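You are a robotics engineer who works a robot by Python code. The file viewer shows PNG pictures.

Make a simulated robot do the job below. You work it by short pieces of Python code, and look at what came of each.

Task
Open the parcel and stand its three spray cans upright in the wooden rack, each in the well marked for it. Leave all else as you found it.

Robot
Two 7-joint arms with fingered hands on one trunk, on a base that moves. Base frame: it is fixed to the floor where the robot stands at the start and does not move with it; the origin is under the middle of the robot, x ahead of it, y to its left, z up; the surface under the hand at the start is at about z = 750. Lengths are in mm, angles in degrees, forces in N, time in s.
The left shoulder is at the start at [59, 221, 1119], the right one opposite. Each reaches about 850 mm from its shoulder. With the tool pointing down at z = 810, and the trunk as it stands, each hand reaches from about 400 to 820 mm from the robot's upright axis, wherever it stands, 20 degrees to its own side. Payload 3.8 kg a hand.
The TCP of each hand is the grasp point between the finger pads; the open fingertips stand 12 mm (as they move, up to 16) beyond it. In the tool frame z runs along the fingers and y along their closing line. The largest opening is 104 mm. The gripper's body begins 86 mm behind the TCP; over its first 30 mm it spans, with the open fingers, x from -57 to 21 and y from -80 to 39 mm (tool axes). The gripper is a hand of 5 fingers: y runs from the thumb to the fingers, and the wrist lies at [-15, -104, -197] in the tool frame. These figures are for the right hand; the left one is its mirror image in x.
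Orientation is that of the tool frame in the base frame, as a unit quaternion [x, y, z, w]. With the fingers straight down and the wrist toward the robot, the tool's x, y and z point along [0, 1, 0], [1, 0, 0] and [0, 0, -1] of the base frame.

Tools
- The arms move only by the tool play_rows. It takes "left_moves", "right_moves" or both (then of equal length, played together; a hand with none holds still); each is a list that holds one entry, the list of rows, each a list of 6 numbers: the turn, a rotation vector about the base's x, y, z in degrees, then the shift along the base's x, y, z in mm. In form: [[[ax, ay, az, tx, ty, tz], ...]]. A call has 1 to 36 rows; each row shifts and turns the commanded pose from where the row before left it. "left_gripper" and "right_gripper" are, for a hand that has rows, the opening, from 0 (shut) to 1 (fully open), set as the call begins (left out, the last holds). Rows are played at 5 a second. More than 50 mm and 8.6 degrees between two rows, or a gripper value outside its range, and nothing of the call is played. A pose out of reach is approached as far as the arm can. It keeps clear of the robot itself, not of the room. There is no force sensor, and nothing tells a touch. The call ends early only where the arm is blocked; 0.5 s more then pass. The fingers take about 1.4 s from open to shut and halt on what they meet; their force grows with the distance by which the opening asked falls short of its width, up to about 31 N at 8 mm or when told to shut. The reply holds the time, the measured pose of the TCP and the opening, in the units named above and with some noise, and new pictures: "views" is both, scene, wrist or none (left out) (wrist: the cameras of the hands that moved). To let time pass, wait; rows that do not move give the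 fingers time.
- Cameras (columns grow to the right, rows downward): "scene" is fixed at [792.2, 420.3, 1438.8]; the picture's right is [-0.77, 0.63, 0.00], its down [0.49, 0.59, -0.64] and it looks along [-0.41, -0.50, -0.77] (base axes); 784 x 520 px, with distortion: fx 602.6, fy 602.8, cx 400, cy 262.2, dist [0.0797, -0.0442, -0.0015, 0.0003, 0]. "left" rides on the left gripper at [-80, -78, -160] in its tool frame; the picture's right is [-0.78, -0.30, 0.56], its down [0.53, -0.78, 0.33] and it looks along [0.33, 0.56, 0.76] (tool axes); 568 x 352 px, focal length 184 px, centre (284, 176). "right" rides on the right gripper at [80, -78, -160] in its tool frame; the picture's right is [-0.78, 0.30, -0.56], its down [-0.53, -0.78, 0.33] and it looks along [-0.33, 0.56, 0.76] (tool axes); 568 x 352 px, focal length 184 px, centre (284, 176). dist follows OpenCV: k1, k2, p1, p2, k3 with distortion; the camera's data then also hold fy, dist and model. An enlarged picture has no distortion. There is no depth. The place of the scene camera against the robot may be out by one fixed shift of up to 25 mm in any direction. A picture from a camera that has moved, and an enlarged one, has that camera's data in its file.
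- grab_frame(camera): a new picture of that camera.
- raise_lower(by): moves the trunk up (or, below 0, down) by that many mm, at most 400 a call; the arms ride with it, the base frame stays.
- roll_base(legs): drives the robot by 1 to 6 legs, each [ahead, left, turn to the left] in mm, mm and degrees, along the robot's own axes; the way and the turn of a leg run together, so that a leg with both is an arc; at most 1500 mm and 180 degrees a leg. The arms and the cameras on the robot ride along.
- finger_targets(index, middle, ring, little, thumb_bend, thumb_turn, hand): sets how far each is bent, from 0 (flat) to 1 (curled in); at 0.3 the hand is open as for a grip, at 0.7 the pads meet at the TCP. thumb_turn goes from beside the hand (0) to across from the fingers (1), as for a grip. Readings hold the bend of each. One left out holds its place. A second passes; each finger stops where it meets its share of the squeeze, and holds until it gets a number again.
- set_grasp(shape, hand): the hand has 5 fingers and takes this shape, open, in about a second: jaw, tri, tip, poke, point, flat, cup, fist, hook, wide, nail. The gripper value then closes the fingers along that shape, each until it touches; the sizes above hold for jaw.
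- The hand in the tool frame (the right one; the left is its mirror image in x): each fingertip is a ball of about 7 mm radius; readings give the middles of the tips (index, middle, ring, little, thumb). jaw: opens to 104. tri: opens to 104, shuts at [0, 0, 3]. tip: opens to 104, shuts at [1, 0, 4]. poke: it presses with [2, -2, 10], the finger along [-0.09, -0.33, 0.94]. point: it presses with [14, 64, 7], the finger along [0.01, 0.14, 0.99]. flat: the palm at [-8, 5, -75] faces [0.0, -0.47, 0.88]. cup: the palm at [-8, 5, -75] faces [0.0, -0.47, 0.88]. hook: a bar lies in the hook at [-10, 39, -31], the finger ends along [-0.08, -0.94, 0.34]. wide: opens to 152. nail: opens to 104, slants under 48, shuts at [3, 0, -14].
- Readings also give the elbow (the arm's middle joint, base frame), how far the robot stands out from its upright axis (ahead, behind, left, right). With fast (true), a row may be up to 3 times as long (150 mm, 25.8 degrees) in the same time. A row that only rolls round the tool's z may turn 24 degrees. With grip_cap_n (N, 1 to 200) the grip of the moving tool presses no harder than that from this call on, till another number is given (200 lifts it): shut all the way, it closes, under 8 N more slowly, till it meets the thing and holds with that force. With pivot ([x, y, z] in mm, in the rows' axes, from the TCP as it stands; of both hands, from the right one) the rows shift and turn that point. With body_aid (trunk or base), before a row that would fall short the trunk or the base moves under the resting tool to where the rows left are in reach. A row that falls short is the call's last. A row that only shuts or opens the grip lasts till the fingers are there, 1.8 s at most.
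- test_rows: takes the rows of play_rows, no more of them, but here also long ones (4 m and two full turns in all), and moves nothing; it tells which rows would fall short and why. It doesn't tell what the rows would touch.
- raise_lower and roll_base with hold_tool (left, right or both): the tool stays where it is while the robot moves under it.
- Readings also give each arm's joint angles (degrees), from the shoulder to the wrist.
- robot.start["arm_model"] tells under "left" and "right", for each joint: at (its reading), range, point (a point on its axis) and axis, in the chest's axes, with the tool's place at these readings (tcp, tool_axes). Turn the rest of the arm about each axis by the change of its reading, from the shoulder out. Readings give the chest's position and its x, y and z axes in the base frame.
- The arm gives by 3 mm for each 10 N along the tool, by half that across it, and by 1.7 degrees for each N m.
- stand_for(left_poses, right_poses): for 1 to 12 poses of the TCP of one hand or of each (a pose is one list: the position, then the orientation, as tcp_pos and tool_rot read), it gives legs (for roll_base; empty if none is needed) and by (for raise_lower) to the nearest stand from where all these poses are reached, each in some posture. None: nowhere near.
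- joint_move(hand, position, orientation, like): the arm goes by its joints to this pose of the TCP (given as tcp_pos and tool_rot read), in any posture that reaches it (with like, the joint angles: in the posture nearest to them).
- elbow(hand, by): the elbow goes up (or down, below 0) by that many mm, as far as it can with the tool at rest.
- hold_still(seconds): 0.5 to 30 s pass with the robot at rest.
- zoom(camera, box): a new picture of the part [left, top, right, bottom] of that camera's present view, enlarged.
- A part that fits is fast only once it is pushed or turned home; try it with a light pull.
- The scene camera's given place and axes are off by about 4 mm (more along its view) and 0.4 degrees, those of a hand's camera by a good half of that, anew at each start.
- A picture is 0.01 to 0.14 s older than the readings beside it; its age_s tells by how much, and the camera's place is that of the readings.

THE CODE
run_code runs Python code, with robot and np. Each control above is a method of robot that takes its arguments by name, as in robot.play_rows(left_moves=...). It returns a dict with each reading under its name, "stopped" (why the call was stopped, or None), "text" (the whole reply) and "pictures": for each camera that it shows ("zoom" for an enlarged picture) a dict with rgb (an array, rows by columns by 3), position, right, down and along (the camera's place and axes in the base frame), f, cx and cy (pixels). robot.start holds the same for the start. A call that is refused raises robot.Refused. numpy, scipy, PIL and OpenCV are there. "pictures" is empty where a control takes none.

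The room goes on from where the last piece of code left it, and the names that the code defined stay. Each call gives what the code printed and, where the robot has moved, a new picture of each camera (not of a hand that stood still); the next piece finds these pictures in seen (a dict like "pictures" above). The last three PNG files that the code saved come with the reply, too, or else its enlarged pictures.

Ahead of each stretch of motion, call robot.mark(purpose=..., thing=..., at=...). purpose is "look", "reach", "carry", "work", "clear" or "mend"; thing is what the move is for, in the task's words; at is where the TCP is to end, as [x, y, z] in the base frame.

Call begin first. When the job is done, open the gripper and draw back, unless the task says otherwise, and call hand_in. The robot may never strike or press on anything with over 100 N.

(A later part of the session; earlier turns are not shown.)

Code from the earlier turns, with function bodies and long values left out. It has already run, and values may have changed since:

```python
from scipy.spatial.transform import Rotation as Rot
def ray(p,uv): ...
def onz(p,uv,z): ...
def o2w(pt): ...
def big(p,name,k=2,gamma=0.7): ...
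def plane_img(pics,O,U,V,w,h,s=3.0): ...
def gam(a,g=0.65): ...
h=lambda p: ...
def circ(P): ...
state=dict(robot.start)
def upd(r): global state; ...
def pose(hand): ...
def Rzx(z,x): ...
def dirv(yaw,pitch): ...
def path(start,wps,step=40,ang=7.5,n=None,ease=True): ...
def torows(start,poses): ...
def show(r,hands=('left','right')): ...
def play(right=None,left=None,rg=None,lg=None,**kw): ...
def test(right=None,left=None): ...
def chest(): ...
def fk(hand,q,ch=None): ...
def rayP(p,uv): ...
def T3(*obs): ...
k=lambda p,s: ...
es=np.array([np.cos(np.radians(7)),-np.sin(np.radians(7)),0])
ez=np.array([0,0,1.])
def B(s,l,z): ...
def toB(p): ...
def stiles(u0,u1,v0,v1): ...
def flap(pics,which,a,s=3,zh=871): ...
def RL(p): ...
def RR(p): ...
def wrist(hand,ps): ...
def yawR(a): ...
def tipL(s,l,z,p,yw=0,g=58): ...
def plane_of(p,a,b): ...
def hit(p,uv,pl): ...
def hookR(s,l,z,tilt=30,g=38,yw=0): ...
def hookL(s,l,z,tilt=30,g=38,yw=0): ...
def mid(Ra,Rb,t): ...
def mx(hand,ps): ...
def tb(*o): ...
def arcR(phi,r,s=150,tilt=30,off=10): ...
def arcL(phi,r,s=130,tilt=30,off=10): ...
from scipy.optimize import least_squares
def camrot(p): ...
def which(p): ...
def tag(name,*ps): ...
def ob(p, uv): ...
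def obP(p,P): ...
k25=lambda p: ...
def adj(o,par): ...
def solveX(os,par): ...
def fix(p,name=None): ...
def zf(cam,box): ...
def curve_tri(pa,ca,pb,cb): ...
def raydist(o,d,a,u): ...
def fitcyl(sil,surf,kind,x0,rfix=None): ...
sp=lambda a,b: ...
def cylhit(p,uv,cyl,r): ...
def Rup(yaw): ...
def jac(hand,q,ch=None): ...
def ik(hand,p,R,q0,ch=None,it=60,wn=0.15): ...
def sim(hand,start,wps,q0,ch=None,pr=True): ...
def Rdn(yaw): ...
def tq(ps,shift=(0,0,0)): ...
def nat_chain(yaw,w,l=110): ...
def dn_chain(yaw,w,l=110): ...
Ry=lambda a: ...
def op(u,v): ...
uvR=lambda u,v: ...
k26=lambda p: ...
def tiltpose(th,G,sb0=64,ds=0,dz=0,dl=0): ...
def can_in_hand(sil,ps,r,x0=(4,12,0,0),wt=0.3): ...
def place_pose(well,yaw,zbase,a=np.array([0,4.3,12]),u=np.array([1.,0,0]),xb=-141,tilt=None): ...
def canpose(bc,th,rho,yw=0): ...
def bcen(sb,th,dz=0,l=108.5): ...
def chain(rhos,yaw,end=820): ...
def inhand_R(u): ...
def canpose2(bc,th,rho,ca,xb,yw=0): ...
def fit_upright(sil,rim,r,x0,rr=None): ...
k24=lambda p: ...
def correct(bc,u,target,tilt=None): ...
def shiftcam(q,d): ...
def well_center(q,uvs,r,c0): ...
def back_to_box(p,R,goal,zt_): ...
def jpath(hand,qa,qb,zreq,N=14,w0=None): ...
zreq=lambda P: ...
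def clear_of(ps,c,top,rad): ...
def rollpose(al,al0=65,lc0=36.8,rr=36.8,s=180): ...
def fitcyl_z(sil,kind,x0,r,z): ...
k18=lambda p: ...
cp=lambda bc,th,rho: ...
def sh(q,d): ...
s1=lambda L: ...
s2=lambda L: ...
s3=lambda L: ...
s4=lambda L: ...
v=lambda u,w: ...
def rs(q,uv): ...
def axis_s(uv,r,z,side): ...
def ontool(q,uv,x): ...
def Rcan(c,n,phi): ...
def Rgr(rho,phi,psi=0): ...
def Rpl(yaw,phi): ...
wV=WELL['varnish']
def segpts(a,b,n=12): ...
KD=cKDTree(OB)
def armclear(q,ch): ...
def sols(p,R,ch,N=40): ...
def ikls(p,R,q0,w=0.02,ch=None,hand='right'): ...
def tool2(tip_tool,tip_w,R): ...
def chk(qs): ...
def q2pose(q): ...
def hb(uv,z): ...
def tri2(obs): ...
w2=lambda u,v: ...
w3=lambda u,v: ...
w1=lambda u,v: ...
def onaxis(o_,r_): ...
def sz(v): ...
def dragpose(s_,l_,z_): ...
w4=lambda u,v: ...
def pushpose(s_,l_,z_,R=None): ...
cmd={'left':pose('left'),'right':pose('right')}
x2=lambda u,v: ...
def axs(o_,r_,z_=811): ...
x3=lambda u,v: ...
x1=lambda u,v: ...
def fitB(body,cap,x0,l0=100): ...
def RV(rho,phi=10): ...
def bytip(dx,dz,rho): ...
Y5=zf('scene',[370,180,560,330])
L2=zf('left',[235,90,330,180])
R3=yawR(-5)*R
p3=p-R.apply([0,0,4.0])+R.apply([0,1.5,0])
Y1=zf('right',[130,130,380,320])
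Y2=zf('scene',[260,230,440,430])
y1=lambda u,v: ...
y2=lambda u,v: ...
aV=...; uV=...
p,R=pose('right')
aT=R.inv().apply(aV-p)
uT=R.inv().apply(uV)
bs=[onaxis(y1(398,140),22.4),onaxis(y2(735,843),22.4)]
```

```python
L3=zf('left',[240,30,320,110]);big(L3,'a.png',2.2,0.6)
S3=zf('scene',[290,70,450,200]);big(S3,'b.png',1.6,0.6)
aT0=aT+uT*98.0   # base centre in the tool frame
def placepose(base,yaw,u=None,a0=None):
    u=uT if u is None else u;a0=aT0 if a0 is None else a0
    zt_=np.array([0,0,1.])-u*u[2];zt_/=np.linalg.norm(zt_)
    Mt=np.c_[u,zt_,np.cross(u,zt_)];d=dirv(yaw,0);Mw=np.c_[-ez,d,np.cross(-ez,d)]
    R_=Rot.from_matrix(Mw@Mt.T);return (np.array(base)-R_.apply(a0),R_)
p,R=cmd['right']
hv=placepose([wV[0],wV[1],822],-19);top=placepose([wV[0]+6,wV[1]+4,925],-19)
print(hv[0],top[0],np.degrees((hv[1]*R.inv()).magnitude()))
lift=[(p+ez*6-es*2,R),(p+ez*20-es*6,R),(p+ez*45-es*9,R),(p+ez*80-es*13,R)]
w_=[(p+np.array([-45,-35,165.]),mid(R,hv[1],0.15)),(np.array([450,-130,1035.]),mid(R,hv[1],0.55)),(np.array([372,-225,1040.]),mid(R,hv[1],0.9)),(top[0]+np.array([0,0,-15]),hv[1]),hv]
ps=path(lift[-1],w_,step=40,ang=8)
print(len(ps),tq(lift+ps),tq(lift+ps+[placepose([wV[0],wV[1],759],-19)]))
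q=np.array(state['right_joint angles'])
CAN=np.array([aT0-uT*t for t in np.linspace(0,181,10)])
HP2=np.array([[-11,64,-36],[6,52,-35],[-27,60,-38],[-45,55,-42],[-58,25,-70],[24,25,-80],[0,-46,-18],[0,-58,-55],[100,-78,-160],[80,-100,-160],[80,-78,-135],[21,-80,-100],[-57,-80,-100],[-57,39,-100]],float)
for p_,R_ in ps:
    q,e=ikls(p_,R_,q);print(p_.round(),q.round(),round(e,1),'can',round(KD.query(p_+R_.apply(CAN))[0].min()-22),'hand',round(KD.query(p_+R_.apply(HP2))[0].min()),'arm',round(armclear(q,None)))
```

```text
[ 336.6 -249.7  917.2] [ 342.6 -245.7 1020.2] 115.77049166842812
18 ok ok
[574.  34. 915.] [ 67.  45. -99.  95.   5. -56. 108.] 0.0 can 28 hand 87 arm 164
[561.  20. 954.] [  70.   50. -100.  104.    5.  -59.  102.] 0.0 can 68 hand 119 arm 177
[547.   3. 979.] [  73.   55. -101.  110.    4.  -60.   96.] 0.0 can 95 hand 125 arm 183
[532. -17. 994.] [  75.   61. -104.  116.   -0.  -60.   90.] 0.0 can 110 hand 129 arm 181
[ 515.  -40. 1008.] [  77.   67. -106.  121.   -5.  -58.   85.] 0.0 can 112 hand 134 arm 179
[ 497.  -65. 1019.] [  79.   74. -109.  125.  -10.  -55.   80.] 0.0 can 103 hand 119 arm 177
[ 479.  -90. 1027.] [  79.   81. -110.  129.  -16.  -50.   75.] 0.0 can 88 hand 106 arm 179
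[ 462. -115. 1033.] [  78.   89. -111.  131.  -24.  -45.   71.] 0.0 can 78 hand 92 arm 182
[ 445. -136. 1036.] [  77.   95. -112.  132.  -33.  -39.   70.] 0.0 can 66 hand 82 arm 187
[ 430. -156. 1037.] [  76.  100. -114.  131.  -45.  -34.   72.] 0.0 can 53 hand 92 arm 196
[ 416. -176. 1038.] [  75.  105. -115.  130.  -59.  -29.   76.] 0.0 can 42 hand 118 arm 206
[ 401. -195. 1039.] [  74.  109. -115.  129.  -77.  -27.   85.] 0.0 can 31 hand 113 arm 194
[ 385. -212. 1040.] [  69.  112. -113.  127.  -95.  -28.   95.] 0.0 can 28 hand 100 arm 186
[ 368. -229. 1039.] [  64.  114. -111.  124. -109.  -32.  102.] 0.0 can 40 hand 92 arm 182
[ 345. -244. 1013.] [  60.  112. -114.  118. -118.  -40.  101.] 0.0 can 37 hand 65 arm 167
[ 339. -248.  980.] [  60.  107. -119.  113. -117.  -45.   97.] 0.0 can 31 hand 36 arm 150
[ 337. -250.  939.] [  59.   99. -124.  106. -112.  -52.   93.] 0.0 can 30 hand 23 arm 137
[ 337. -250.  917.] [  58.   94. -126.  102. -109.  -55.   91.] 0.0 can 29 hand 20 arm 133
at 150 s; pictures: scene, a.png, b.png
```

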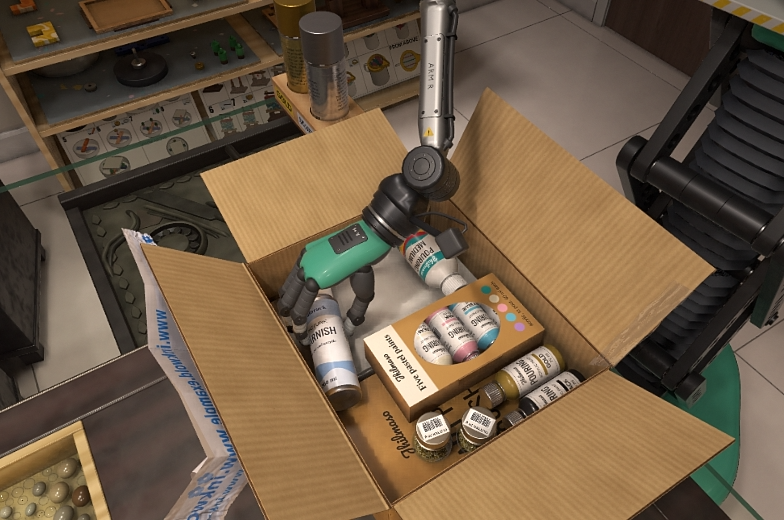

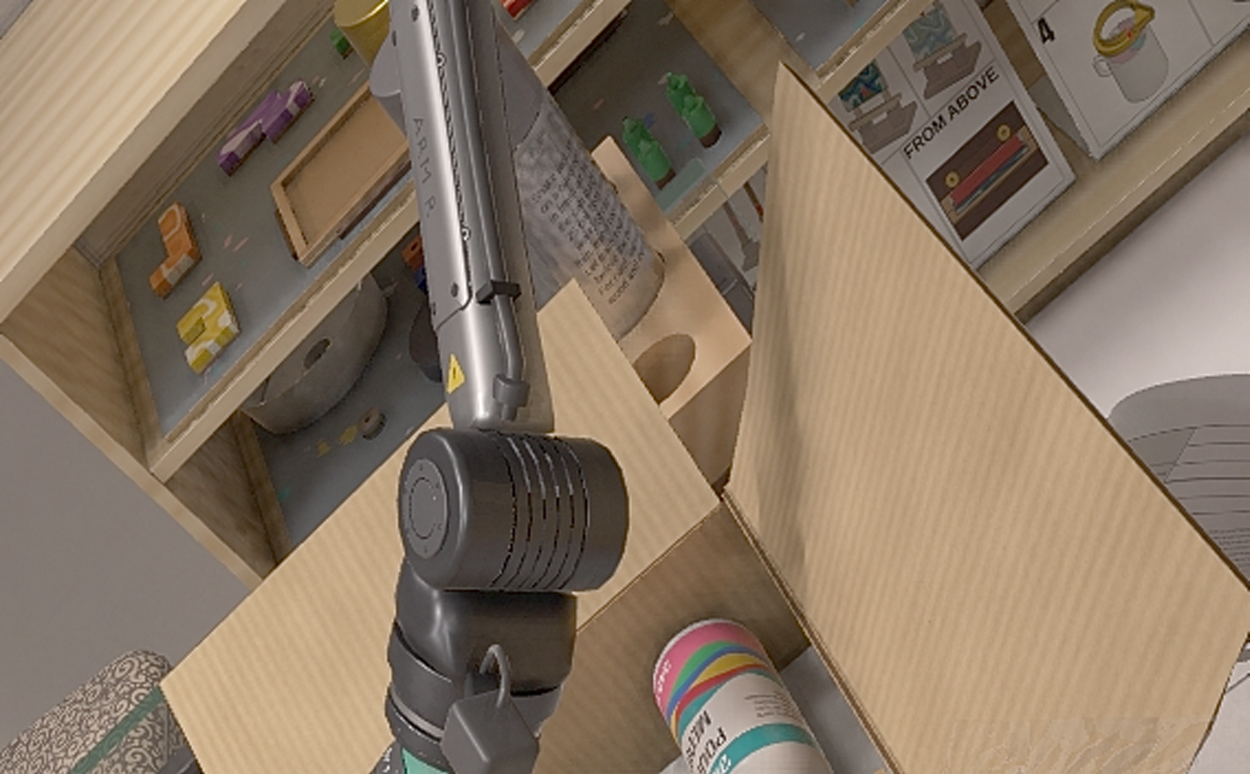

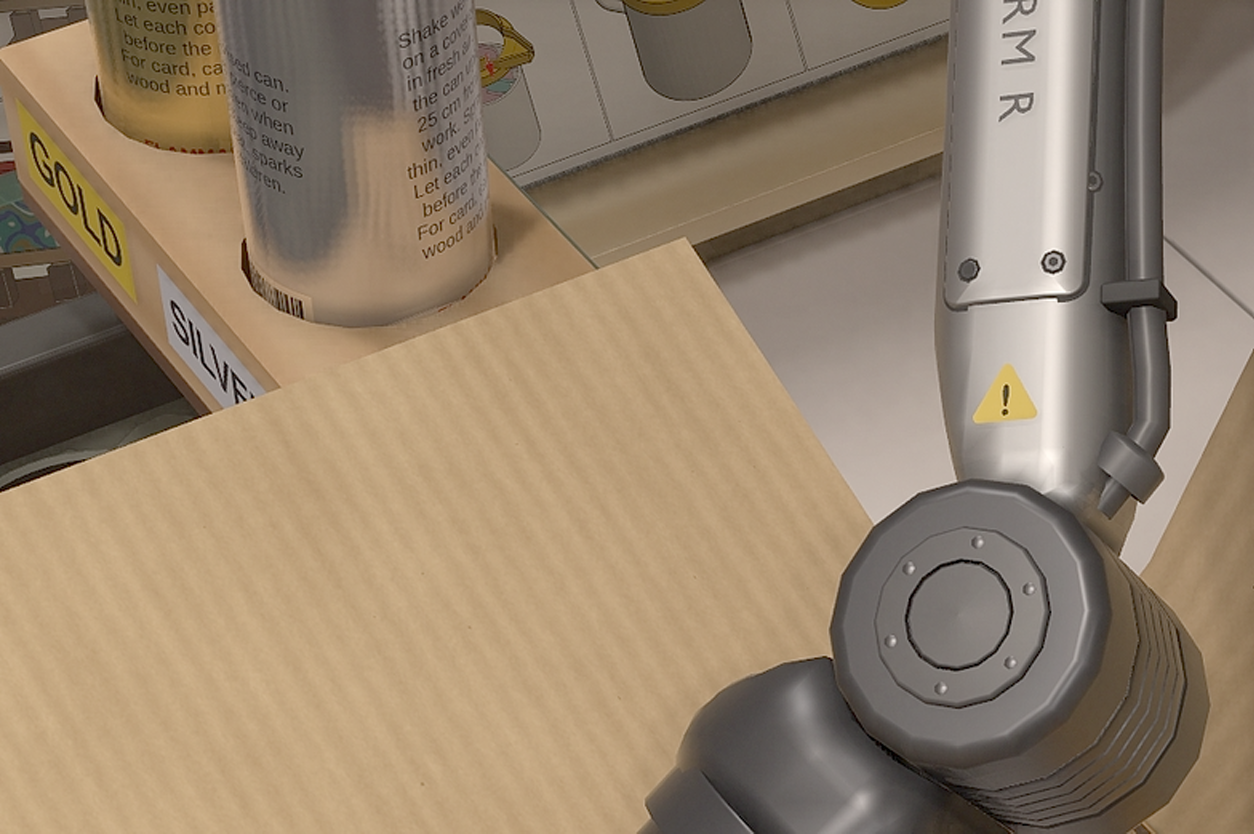

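```python
P,e=tri2([(L3,(576/2.2,280/2.2)),(S3,(686/1.6,237/1.6))]);print('flap corner',P,toB(P),e)
robot.mark(purpose='carry',thing='varnish spray can',at=list(placepose([wV[0],wV[1],759.5],-19)[0]))
r=play(right=lift)
print(state['right_fingertips'])
Y1=zf('right',[130,130,380,320]);big(Y1,'a.png',2.4,0.6)
Y2=zf('scene',[240,190,440,430]);big(Y2,'b.png',2,0.6)
```

```text
flap corner [ 350.  -164.1  906.1] [  -0.  -131.   906.1] [np.float64(1.3), np.float64(1.3)]
right err [0.7 1.2 0.6] 0.38
t 152.3 stopped None
right [581.6, 42.7, 892.8] [0.796, 0.58, 0.167, 0.052] open 34.6 q [64.9, 41.0, -99.3, 89.0, 5.6, -53.3, 112.4] elbow [228.7, -175.9, 1197.4]
[[5.4, 27.4, 4.2], [-11.4, 26.7, 4.2], [-26.7, 26.0, -0.1], [-43.0, 23.8, -12.4], [-0.8, -25.8, 3.6]]
at 152 s; pictures: scene, right, a.png, b.png
```

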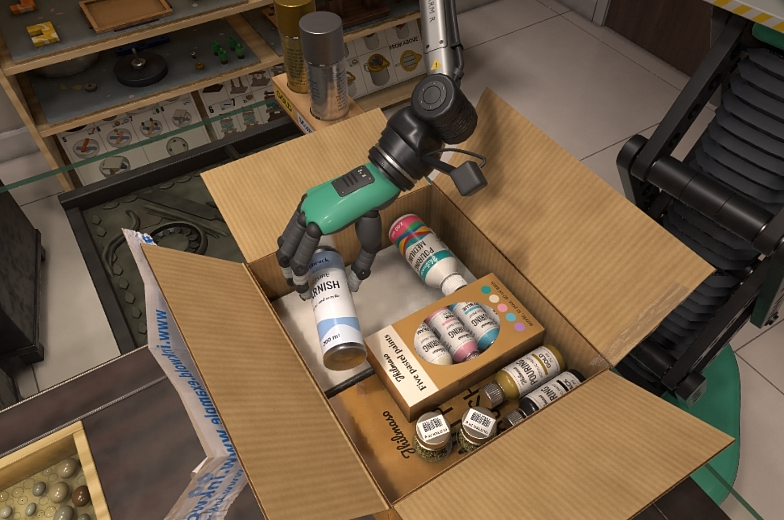

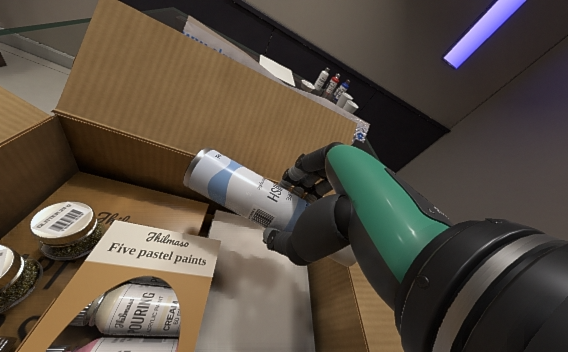

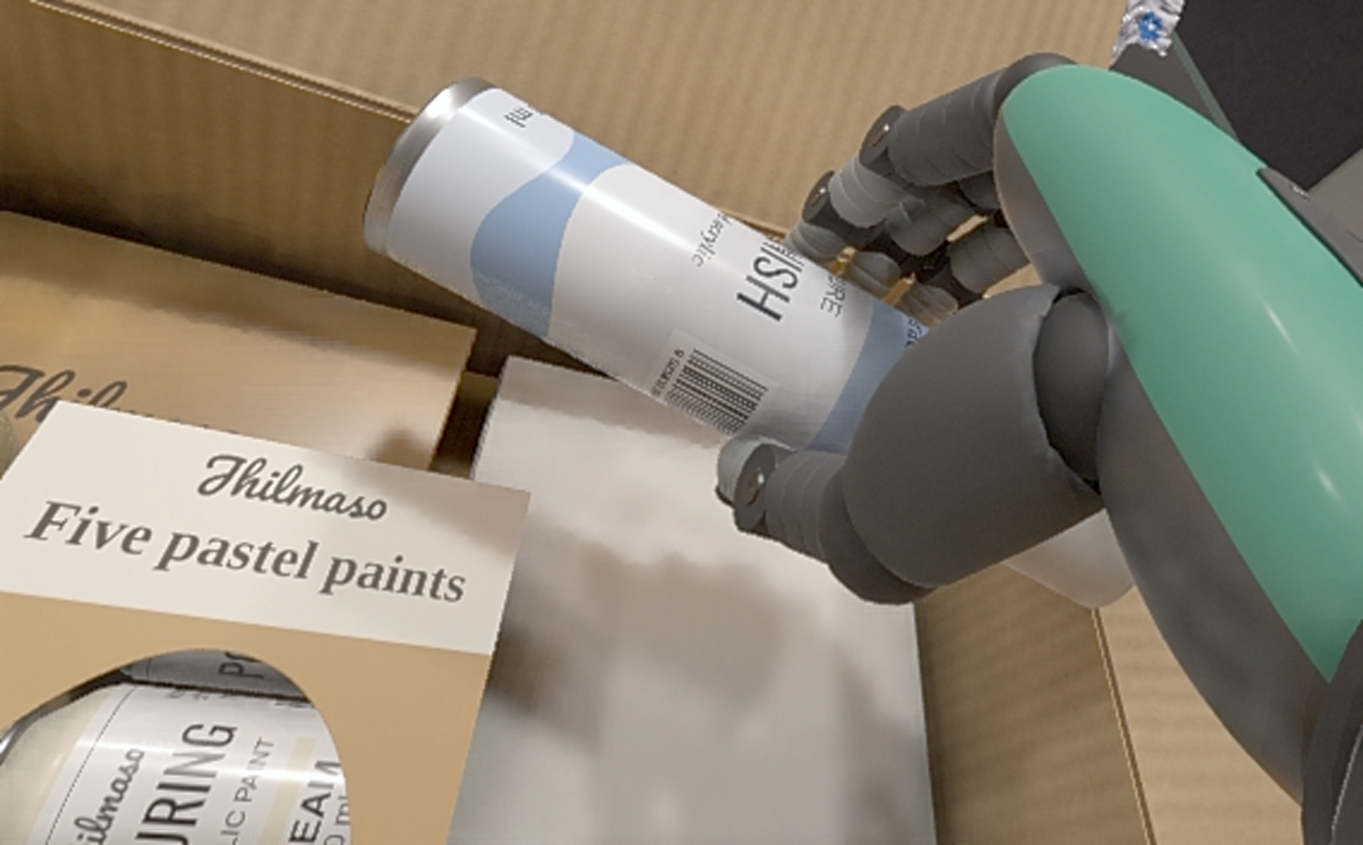

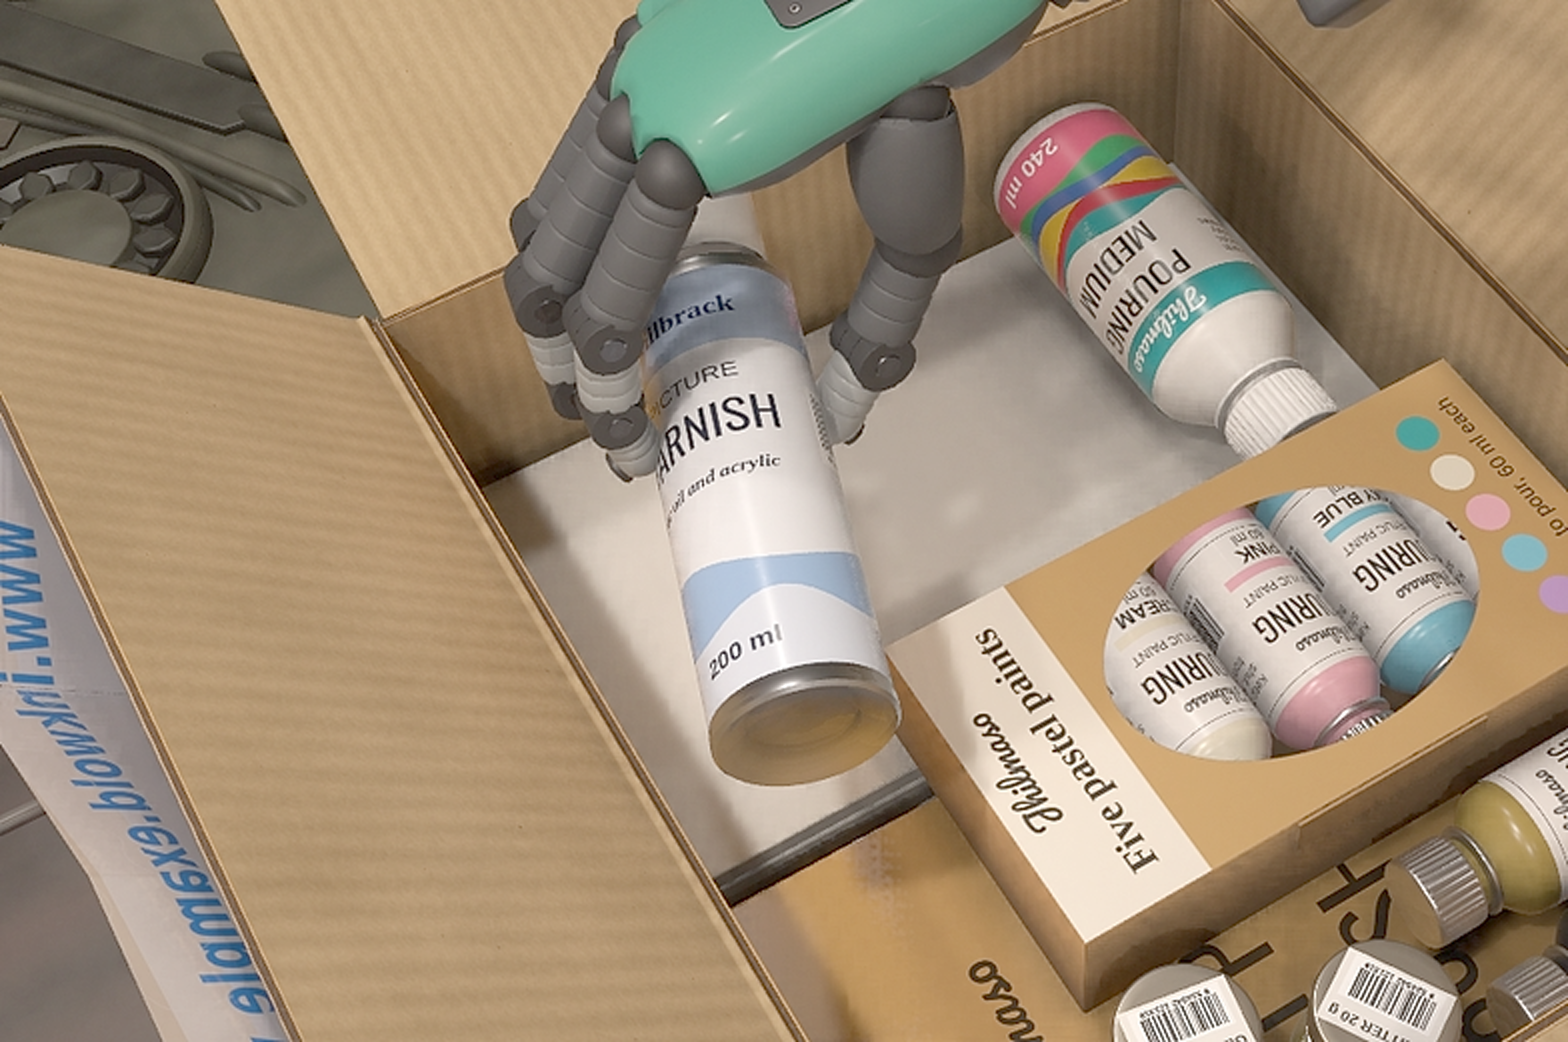

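```python
y1=lambda u,v:(Y1,(u/2.4,v/2.4));y2=lambda u,v:(Y2,(u/2,v/2))
aV,uV=fitB([y1(502,90),y1(780,248),y1(390,257),y1(715,432),y2(795,292),y2(894,685),y2(662,495),y2(708,705)],[y2(752,200),y2(764,252),y1(1010,563),y1(1080,602)],[205,890,0.25,0,22.4,17.3])
p,R=pose('right');aT=R.inv().apply(aV-p);uT=R.inv().apply(uV);print('axis in tool',aT,uT.round(3).tolist())
rimp=[y2(710,740),y2(745,777),y2(800,786),y2(860,767),y2(900,720),y2(800,676),y2(740,690),y1(365,228),y1(385,160),y1(420,108),y1(462,79)]
def f(x):
    a=aV+uV*x[0];o_=[]
    for q_,uv in rimp:
        o,d=ray(q_,uv);P=o+d*((a-o)@uV)/(d@uV);o_.append(np.linalg.norm(P-a)-x[1])
    return o_
s=least_squares(f,[98,22]);print(s.x,s.fun)
aT0=aT+uT*s.x[0]
hv=placepose([wV[0],wV[1],822],-19);top=placepose([wV[0]+5,wV[1]+3,912],-19)
p,R=cmd['right']
w_=[(p+np.array([-32,-37,88.]),mid(R,hv[1],0.15)),(np.array([450,-130,1038.]),mid(R,hv[1],0.55)),(np.array([372,-228,1040.]),mid(R,hv[1],0.9)),(top[0],hv[1]),hv]
ps=path((p,R),w_,step=36,ang=7.5)
print(len(ps),tq(ps))
```

```text
s,z at l0 [205.7 890.3] yaw,pitch [18.8 -0.8] R [22.2 17. ] [ 0.2 -0.2  0.   0.1  0.1 -0.2  0.4 -0.5  0.2 -0.1 -0.2  0.  -0.1 -0.2]
axis in tool [-2.7  0.8  2.3] [0.964, 0.089, 0.252]
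[96.2 24.1] [-0.8 -1.3  2.   1.6 -1.6 -0.8  2.8 -1.9  0.1  1.1 -1.1]
20 ok
at 152 s; pictures: scene
```

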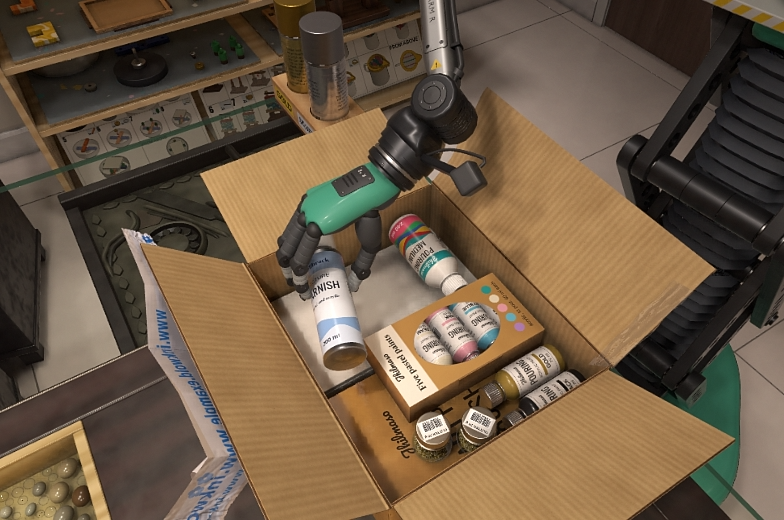

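```python
print(min(round(KD.query(p_+R_.apply(np.array([aT0-uT*t for t in np.linspace(0,181,10)])))[0].min()-22) for p_,R_ in ps))
r=play(right=ps)
print(state['right_fingertips'])
Z1=zf('right',[130,110,330,290]);big(Z1,'a.png',2.4,0.6)
Z2=zf('scene',[280,0,440,150]);big(Z2,'b.png',2,0.6)
```

```text
28
right err [-1.   2.1 -1.5] 0.17
t 156.8 stopped None
right [334.8, -248.4, 914.8] [0.095, 0.785, -0.13, 0.598] open 34.7 q [66.9, 95.6, -133.6, 102.3, -111.0, -50.8, 93.9] elbow [0.5, -304.3, 1293.5]
[[5.4, 27.4, 4.2], [-9.6, 25.6, 4.3], [-26.7, 26.0, -0.1], [-43.0, 23.8, -12.4], [1.6, -26.1, 2.9]]
at 157 s; pictures: scene, right, a.png, b.png
```

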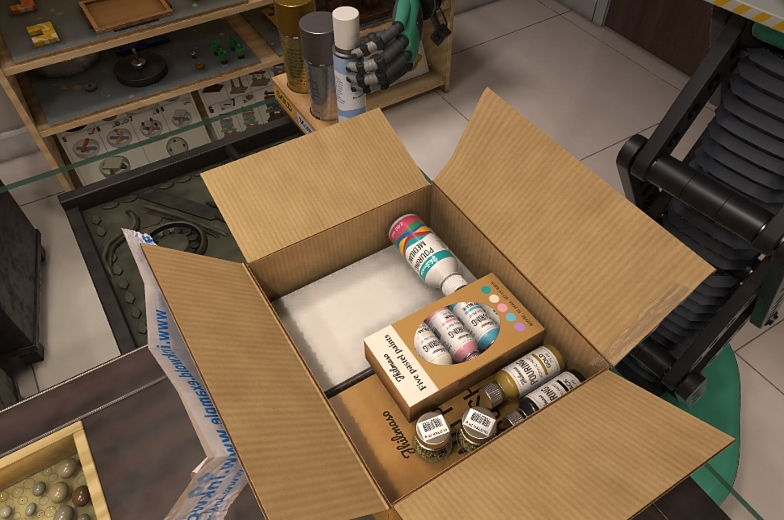

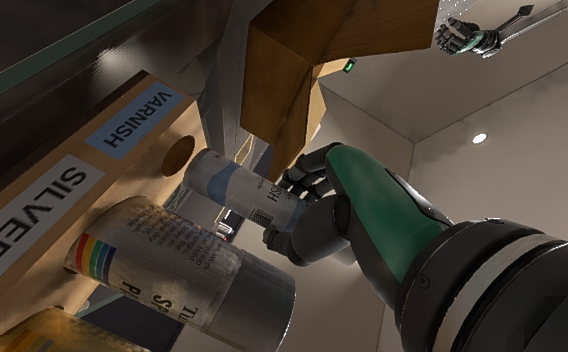

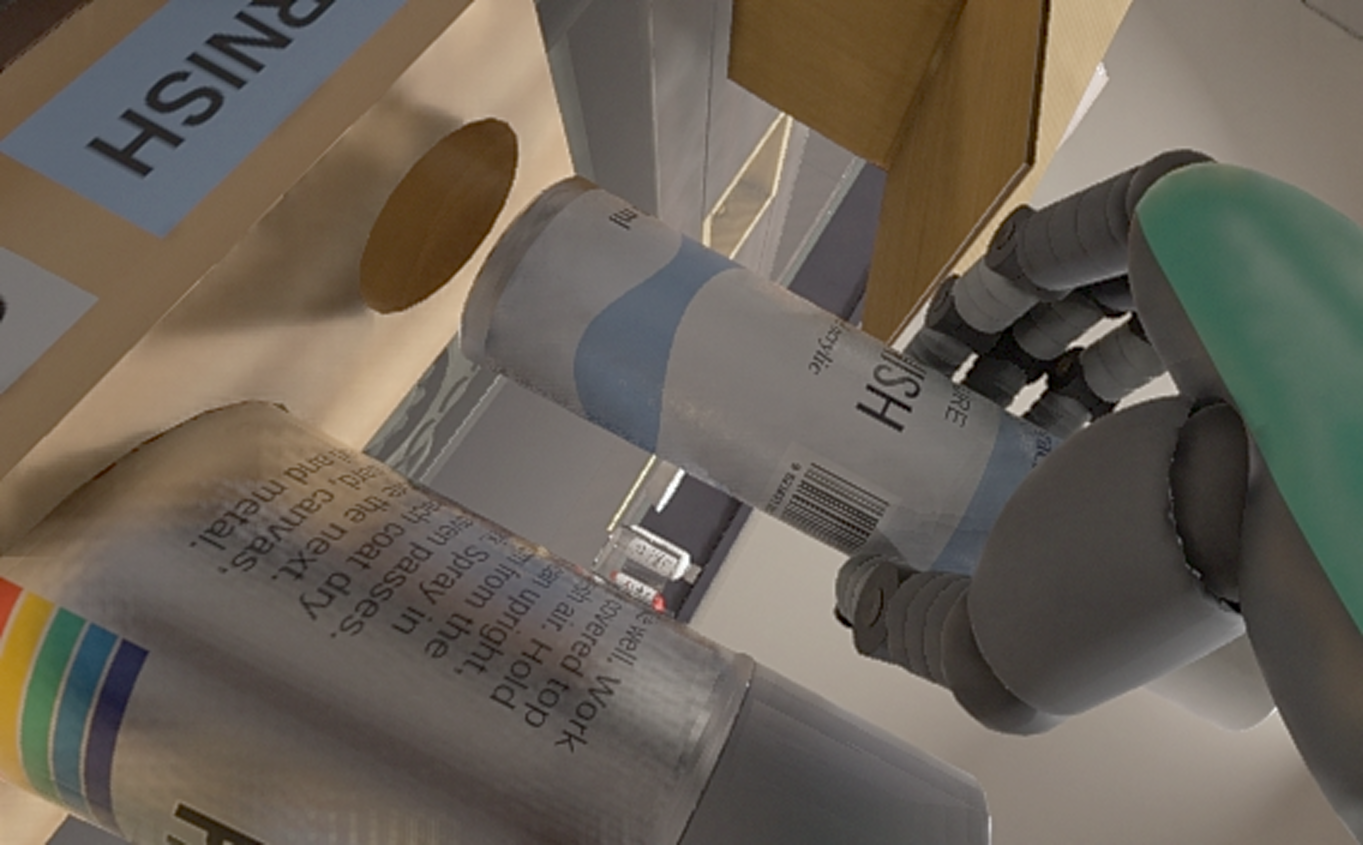

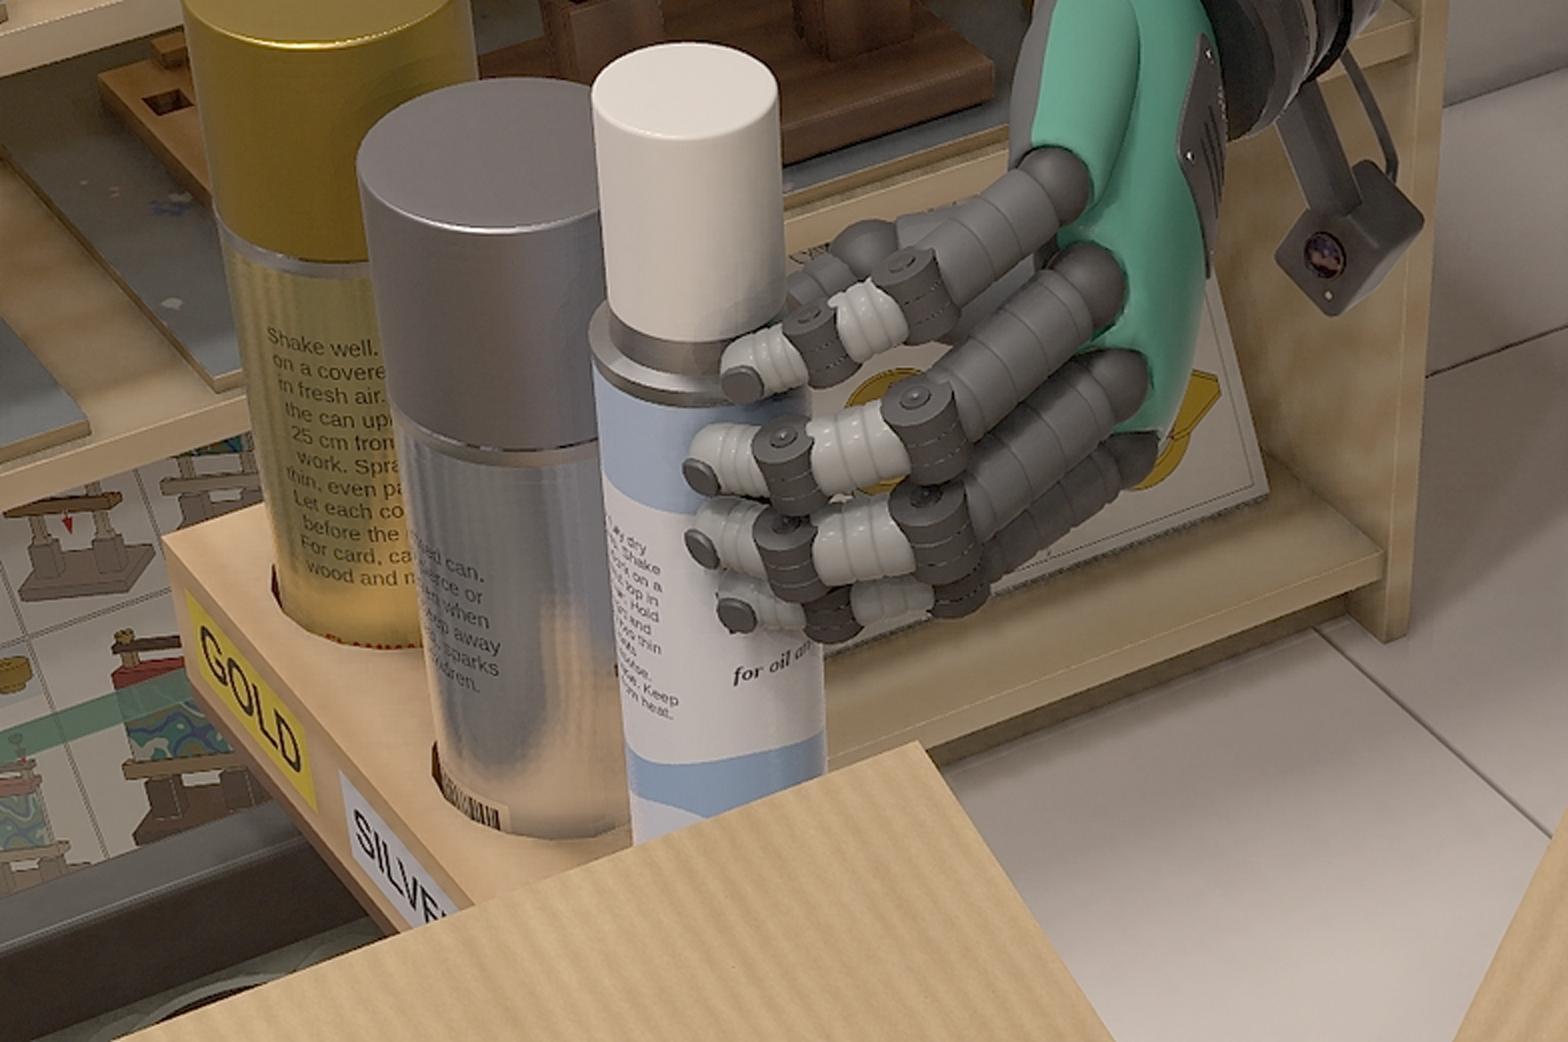

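```python
Z3=zf('right',[150,125,240,205]);big(Z3,'a.png',2.4,0.5)
Z4=zf('left',[262,38,302,82]);big(Z4,'b.png',2.4,0.55)
print(Z3['position'],Z4['position'])
```

```text
[ 144.2 -273.1  884.7] [ 423.2  651.3 1306.1]
at 157 s; pictures: a.png, b.png
```

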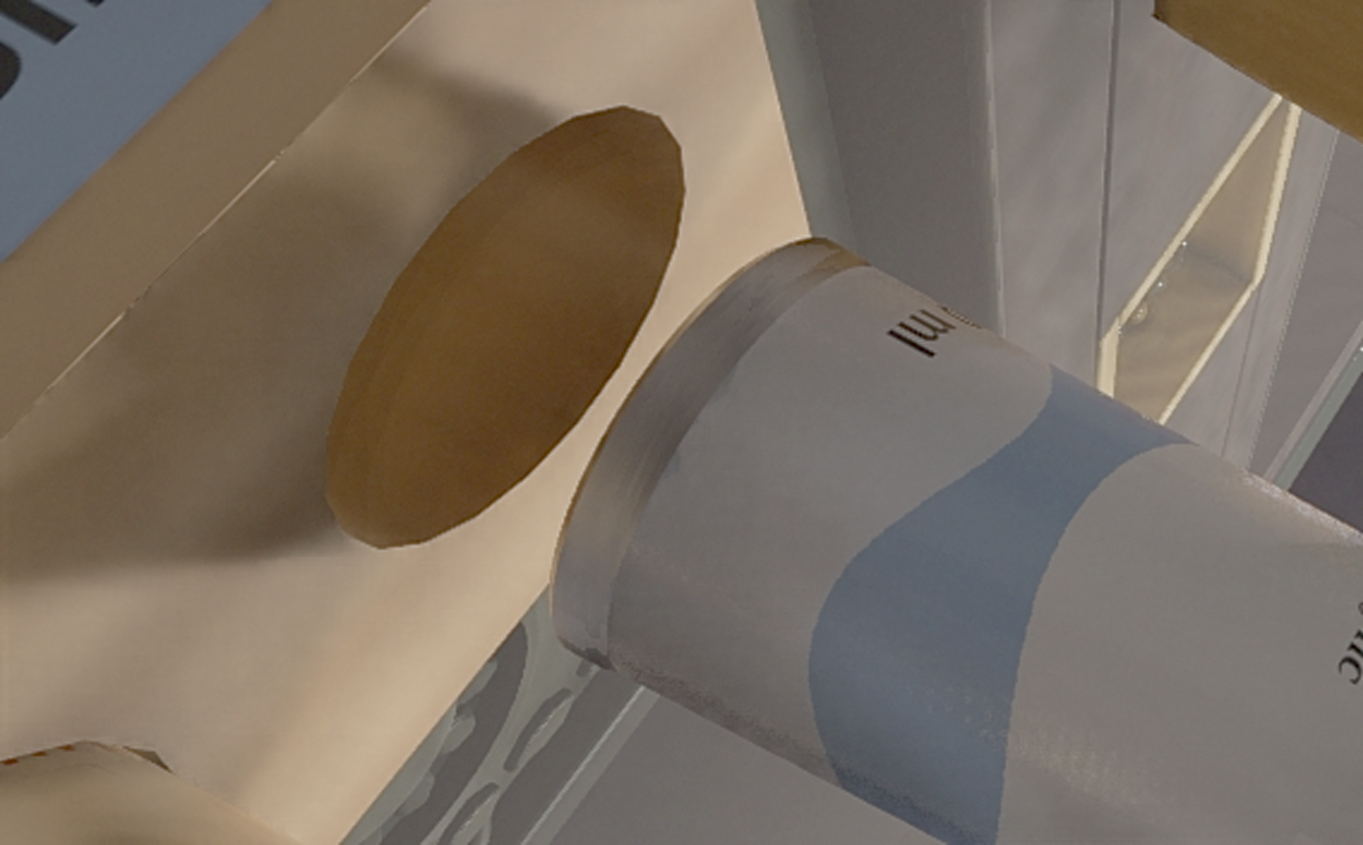

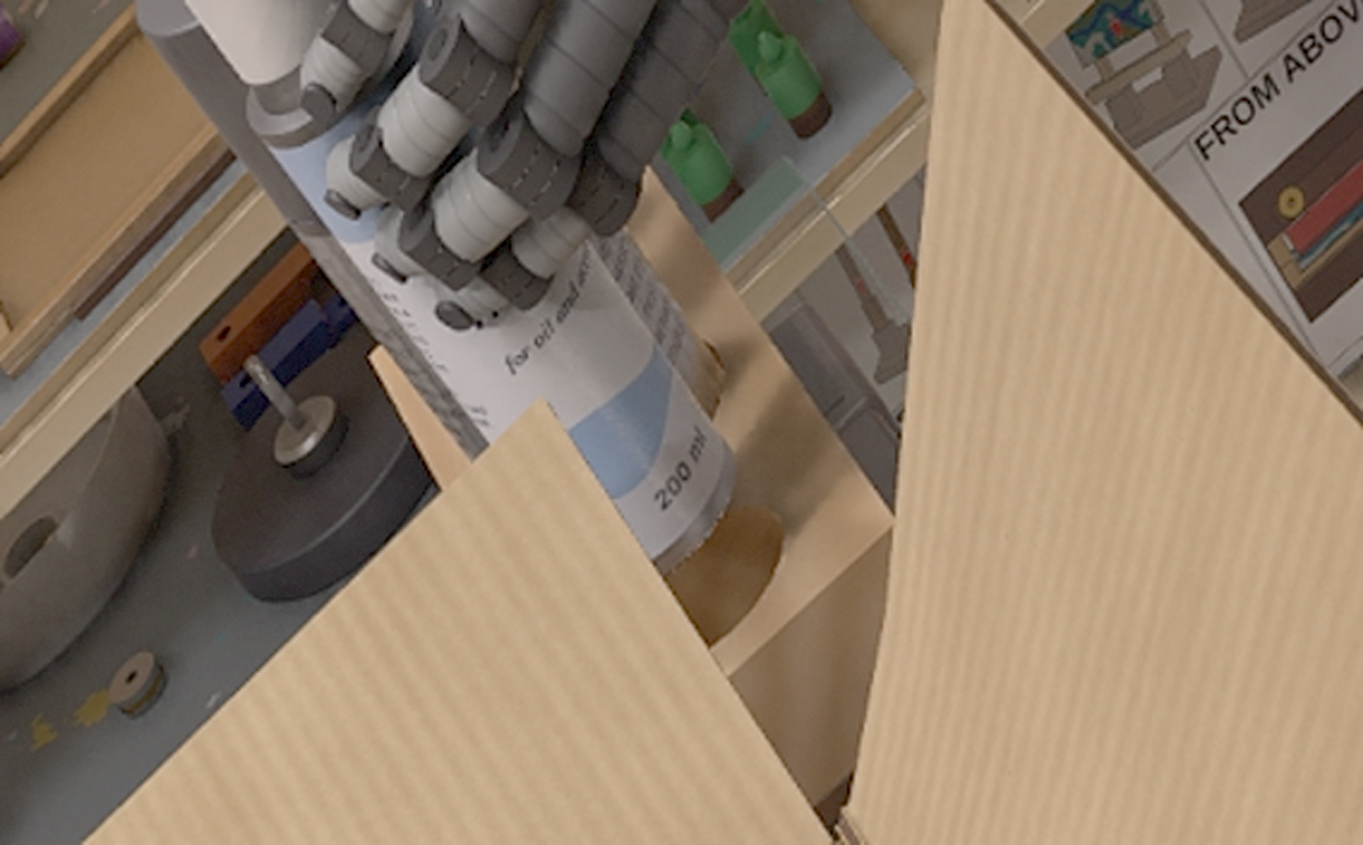

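```python
def wellfit(q,uvs,k_):
    P=np.array([onz(q,(u/k_,v/k_),802.3)[:2] for u,v in uvs])
    s=least_squares(lambda c:np.linalg.norm(P-c[:2],axis=1)-c[2],[339,-250,24]);return s.x,s.fun
wr=[(625,106),(660,116),(680,150),(684,200),(660,290),(600,395),(520,485),(430,540),(382,547),(345,530),(326,495),(330,435),(370,325),(440,222),(520,150),(575,118)]
cw,fw=wellfit(Z3,wr,2.4);print('right cam well',cw,fw)
cl=well_center(Z4,[(u/2.4,v/2.4) for u,v in [(740,506),(770,510),(783,535),(775,575),(750,615),(718,643)]],23.9,wV);print('left cam well',cl)
# scale the right camera's height so that the well has its known radius
Z3s=sh(Z3,np.r_[wV[:2]-cw[:2],0]);Z1s=sh(Z1,np.r_[wV[:2]-cw[:2],0]);Z4s=sh(Z4,np.r_[wV[:2]-cl,0])
def fitcan(body,cap,rim,x0,pr=True):
    rb=[ray(*o) for o in body];rc=[ray(*o) for o in cap];rm=[ray(*o) for o in rim]
    def mk(x):
        u=np.array([x[3],x[4],1.]);return np.array(x[:3]),u/np.linalg.norm(u)
    def f(x):
        a,u=mk(x);o=[raydist(o,d,a,u)-x[5] for o,d in rb]+[raydist(o,d,a,u)-x[6] for o,d in rc]
        for o_,d in rm:
            P=o_+d*((a-o_)@u)/(d@u);o.append(0.4*(np.linalg.norm(P-a)-x[5]))
        return o+[0.2*(x[5]-22.4),0.1*(x[6]-17.3)]
    s=least_squares(f,x0);print('base',s.x[:3],'off',s.x[:2]-wV[:2],'tilt',np.degrees(s.x[3:5]),'R',s.x[5:],'\n',s.fun);return mk(s.x)
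K_=lambda q,k_,L:[(q,(u/k_,v/k_)) for u,v in L]
bR=K_(Z3s,2.4,[(870,266),(1355,535),(612,668),(955,843)])+K_(Z1s,2.4,[(895,352),(835,548)])
bS=K_(Z2,2,[(594,375),(632,835),(824,660),(828,765)]);cS=K_(Z2,2,[(591,100),(607,300),(778,90),(786,290)])
bL=K_(Z4s,2.4,[(600,255),(728,448),(270,150),(487,440)])
rR=K_(Z3s,2.4,[(815,237),(745,268),(670,345),(600,450),(560,540),(550,600),(562,642)])
x0=[338,-249,820,0,0,22.4,17.3]
print('all');bc,ub=fitcan(bR+bS+bL,cS,rR,x0)
print('right+scene');fitcan(bR+bS,cS,rR,x0)
print('right+left');fitcan(bR+bL,[],rR,x0)
```

```text
right cam well [ 330.8 -251.5   23.1] [ 0.   0.2 -0.   0.   0.  -0.1  0.1 -0.1 -0.1 -0.   0.3  0.   0.1  0.1 -0.2 -0.2]
left cam well [ 338.4 -246.4]
all
base [ 337.5 -251.5  822.5] off [-1.4 -1. ] tilt [-0.   0.8] R [21.8 18.1] 
 [-0.5 -0.8 -0.4 -0.7 -0.9 -0.7  0.3  0.8  0.6  0.5  0.9  0.2  0.3  0.3 -0.1  0.   0.2 -0.1 -0.1 -0.  -0.   0.   0.1 -0.  -0.1 -0.1  0.1]
right+scene
base [ 337.8 -251.4  822.4] off [-1.1 -0.9] tilt [-0.2  0.7] R [21.6 18.2] 
 [-0.4 -0.6 -0.2 -0.5 -0.7 -0.6  0.4  0.8  0.9  0.8 -0.1  0.   0.2 -0.1 -0.   0.  -0.  -0.   0.1  0.  -0.  -0.2  0.1]
right+left
base [ 337.  -251.5  822.4] off [-1.9 -1. ] tilt [0.4 0.7] R [21.5 17.3] 
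 [-0.2 -0.4 -0.1 -0.5 -0.5 -0.4  1.2  0.   0.1  0.8 -0.  -0.  -0.   0.   0.1 -0.  -0.  -0.2  0. ]
at 157 s; pictures: none, as the robot has not moved
```

```python
def camfix(q,wr,k_,Rw=23.9):
    cw,_=wellfit(q,wr,k_);hgt=q['position'][2]-802.3;dz=hgt*(Rw/cw[2]-1)
    cw2,_=wellfit(sh(q,[0,0,dz]),wr,k_);return np.r_[wV[:2]-cw2[:2],dz]
for Rw in (23.9,24.3):
    dR=camfix(Z3,wr,2.4,Rw);print(Rw,dR)
    Z3s=sh(Z3,dR);Z1s=sh(Z1,dR)
    bR=K_(Z3s,2.4,[(870,266),(1355,535),(612,668),(955,843)])+K_(Z1s,2.4,[(895,352),(835,548)])
    rR=K_(Z3s,2.4,[(815,237),(745,268),(670,345),(600,450),(560,540),(550,600),(562,642)])
    print('right+scene');fitcan(bR+bS,cS,rR,x0)
    print('right+left');fitcan(bR+bL,[],rR,x0)
    print('all');bc,ub=fitcan(bR+bS+bL,cS,rR,x0)
```

```text
23.9 [1.4 0.2 2.9]
right+scene
base [ 337.7 -251.5  823. ] off [-1.2 -1. ] tilt [-0.2  0.7] R [22.1 18.2] 
 [-0.  -0.3  0.1 -0.3 -0.4 -0.3  0.   0.4  0.4  0.3 -0.   0.1  0.1 -0.2  0.1  0.  -0.1 -0.   0.1  0.   0.1 -0.1  0.1]
right+left
base [ 337.4 -251.6  823. ] off [-1.5 -1.1] tilt [-0.   0.7] R [22.  17.3] 
 [ 0.1 -0.2  0.1 -0.3 -0.3 -0.3  0.6 -0.2  0.1  0.2  0.1  0.  -0.1 -0.   0.1  0.   0.1 -0.1  0. ]
all
base [ 337.5 -251.5  823. ] off [-1.4 -1. ] tilt [-0.2  0.7] R [22.1 18.2] 
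 [-0.  -0.3 -0.  -0.4 -0.4 -0.4  0.   0.4  0.3  0.2  0.5 -0.1  0.1  0.  -0.   0.1  0.1 -0.2  0.1  0.  -0.1 -0.   0.1  0.   0.  -0.1  0.1]
24.3 [-1.8 -0.1  4.3]
right+scene
base [ 337.6 -251.6  823.3] off [-1.3 -1.1] tilt [-0.2  0.7] R [22.3 18.2] 
 [ 0.2 -0.1  0.2 -0.2 -0.3 -0.2 -0.2  0.2  0.2  0.1  0.   0.1  0.1 -0.2  0.1  0.  -0.1 -0.1  0.1  0.   0.1 -0.   0.1]
right+left
base [ 337.5 -251.6  823.3] off [-1.4 -1.1] tilt [-0.2  0.7] R [22.3 17.3] 
 [ 0.2 -0.1  0.2 -0.2 -0.2 -0.2  0.3 -0.3  0.1 -0.1  0.1  0.  -0.1 -0.1  0.1  0.   0.1 -0.   0. ]
all
base [ 337.6 -251.5  823.3] off [-1.3 -1. ] tilt [-0.2  0.7] R [22.3 18.2] 
 [ 0.2 -0.1  0.2 -0.2 -0.2 -0.2 -0.1  0.2  0.1  0.   0.3 -0.3  0.1 -0.1  0.   0.1  0.1 -0.2  0.1  0.  -0.1 -0.1  0.1  0.   0.1 -0.   0.1]
at 157 s; pictures: none, as the robot has not moved
```

```python
tg=correct(bc,ub,[wV[0],wV[1],805.5])
pm,Rm0=pose('right')
ps=path(cmd['right'],[tg],n=4)
r=play(right=ps)
Z3=zf('right',[150,125,250,215]);big(Z3,'a.png',2.4,0.5)
Z4=zf('left',[262,38,302,82]);big(Z4,'b.png',2.4,0.55)
Z2=zf('scene',[280,0,440,150]);big(Z2,'c.png',2,0.6)
print('moved',pose('right')[0]-pm,'asked',tg[0]-(pm-np.array([-1,2.1,-1.5])))
```

```text
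right err [ 0.7  0.8 -0.4] 0.22
t 158.1 stopped None
right [338.2, -249.8, 898.1] [0.097, 0.786, -0.125, 0.597] open 34.7 q [65.4, 90.8, -135.2, 98.7, -107.7, -54.6, 93.5] elbow [18.7, -301.4, 1283.4]
moved [  3.4  -1.4 -16.7] asked [  1.7  -0.1 -17.8]
at 158 s; pictures: scene, right, a.png, b.png, c.png
```

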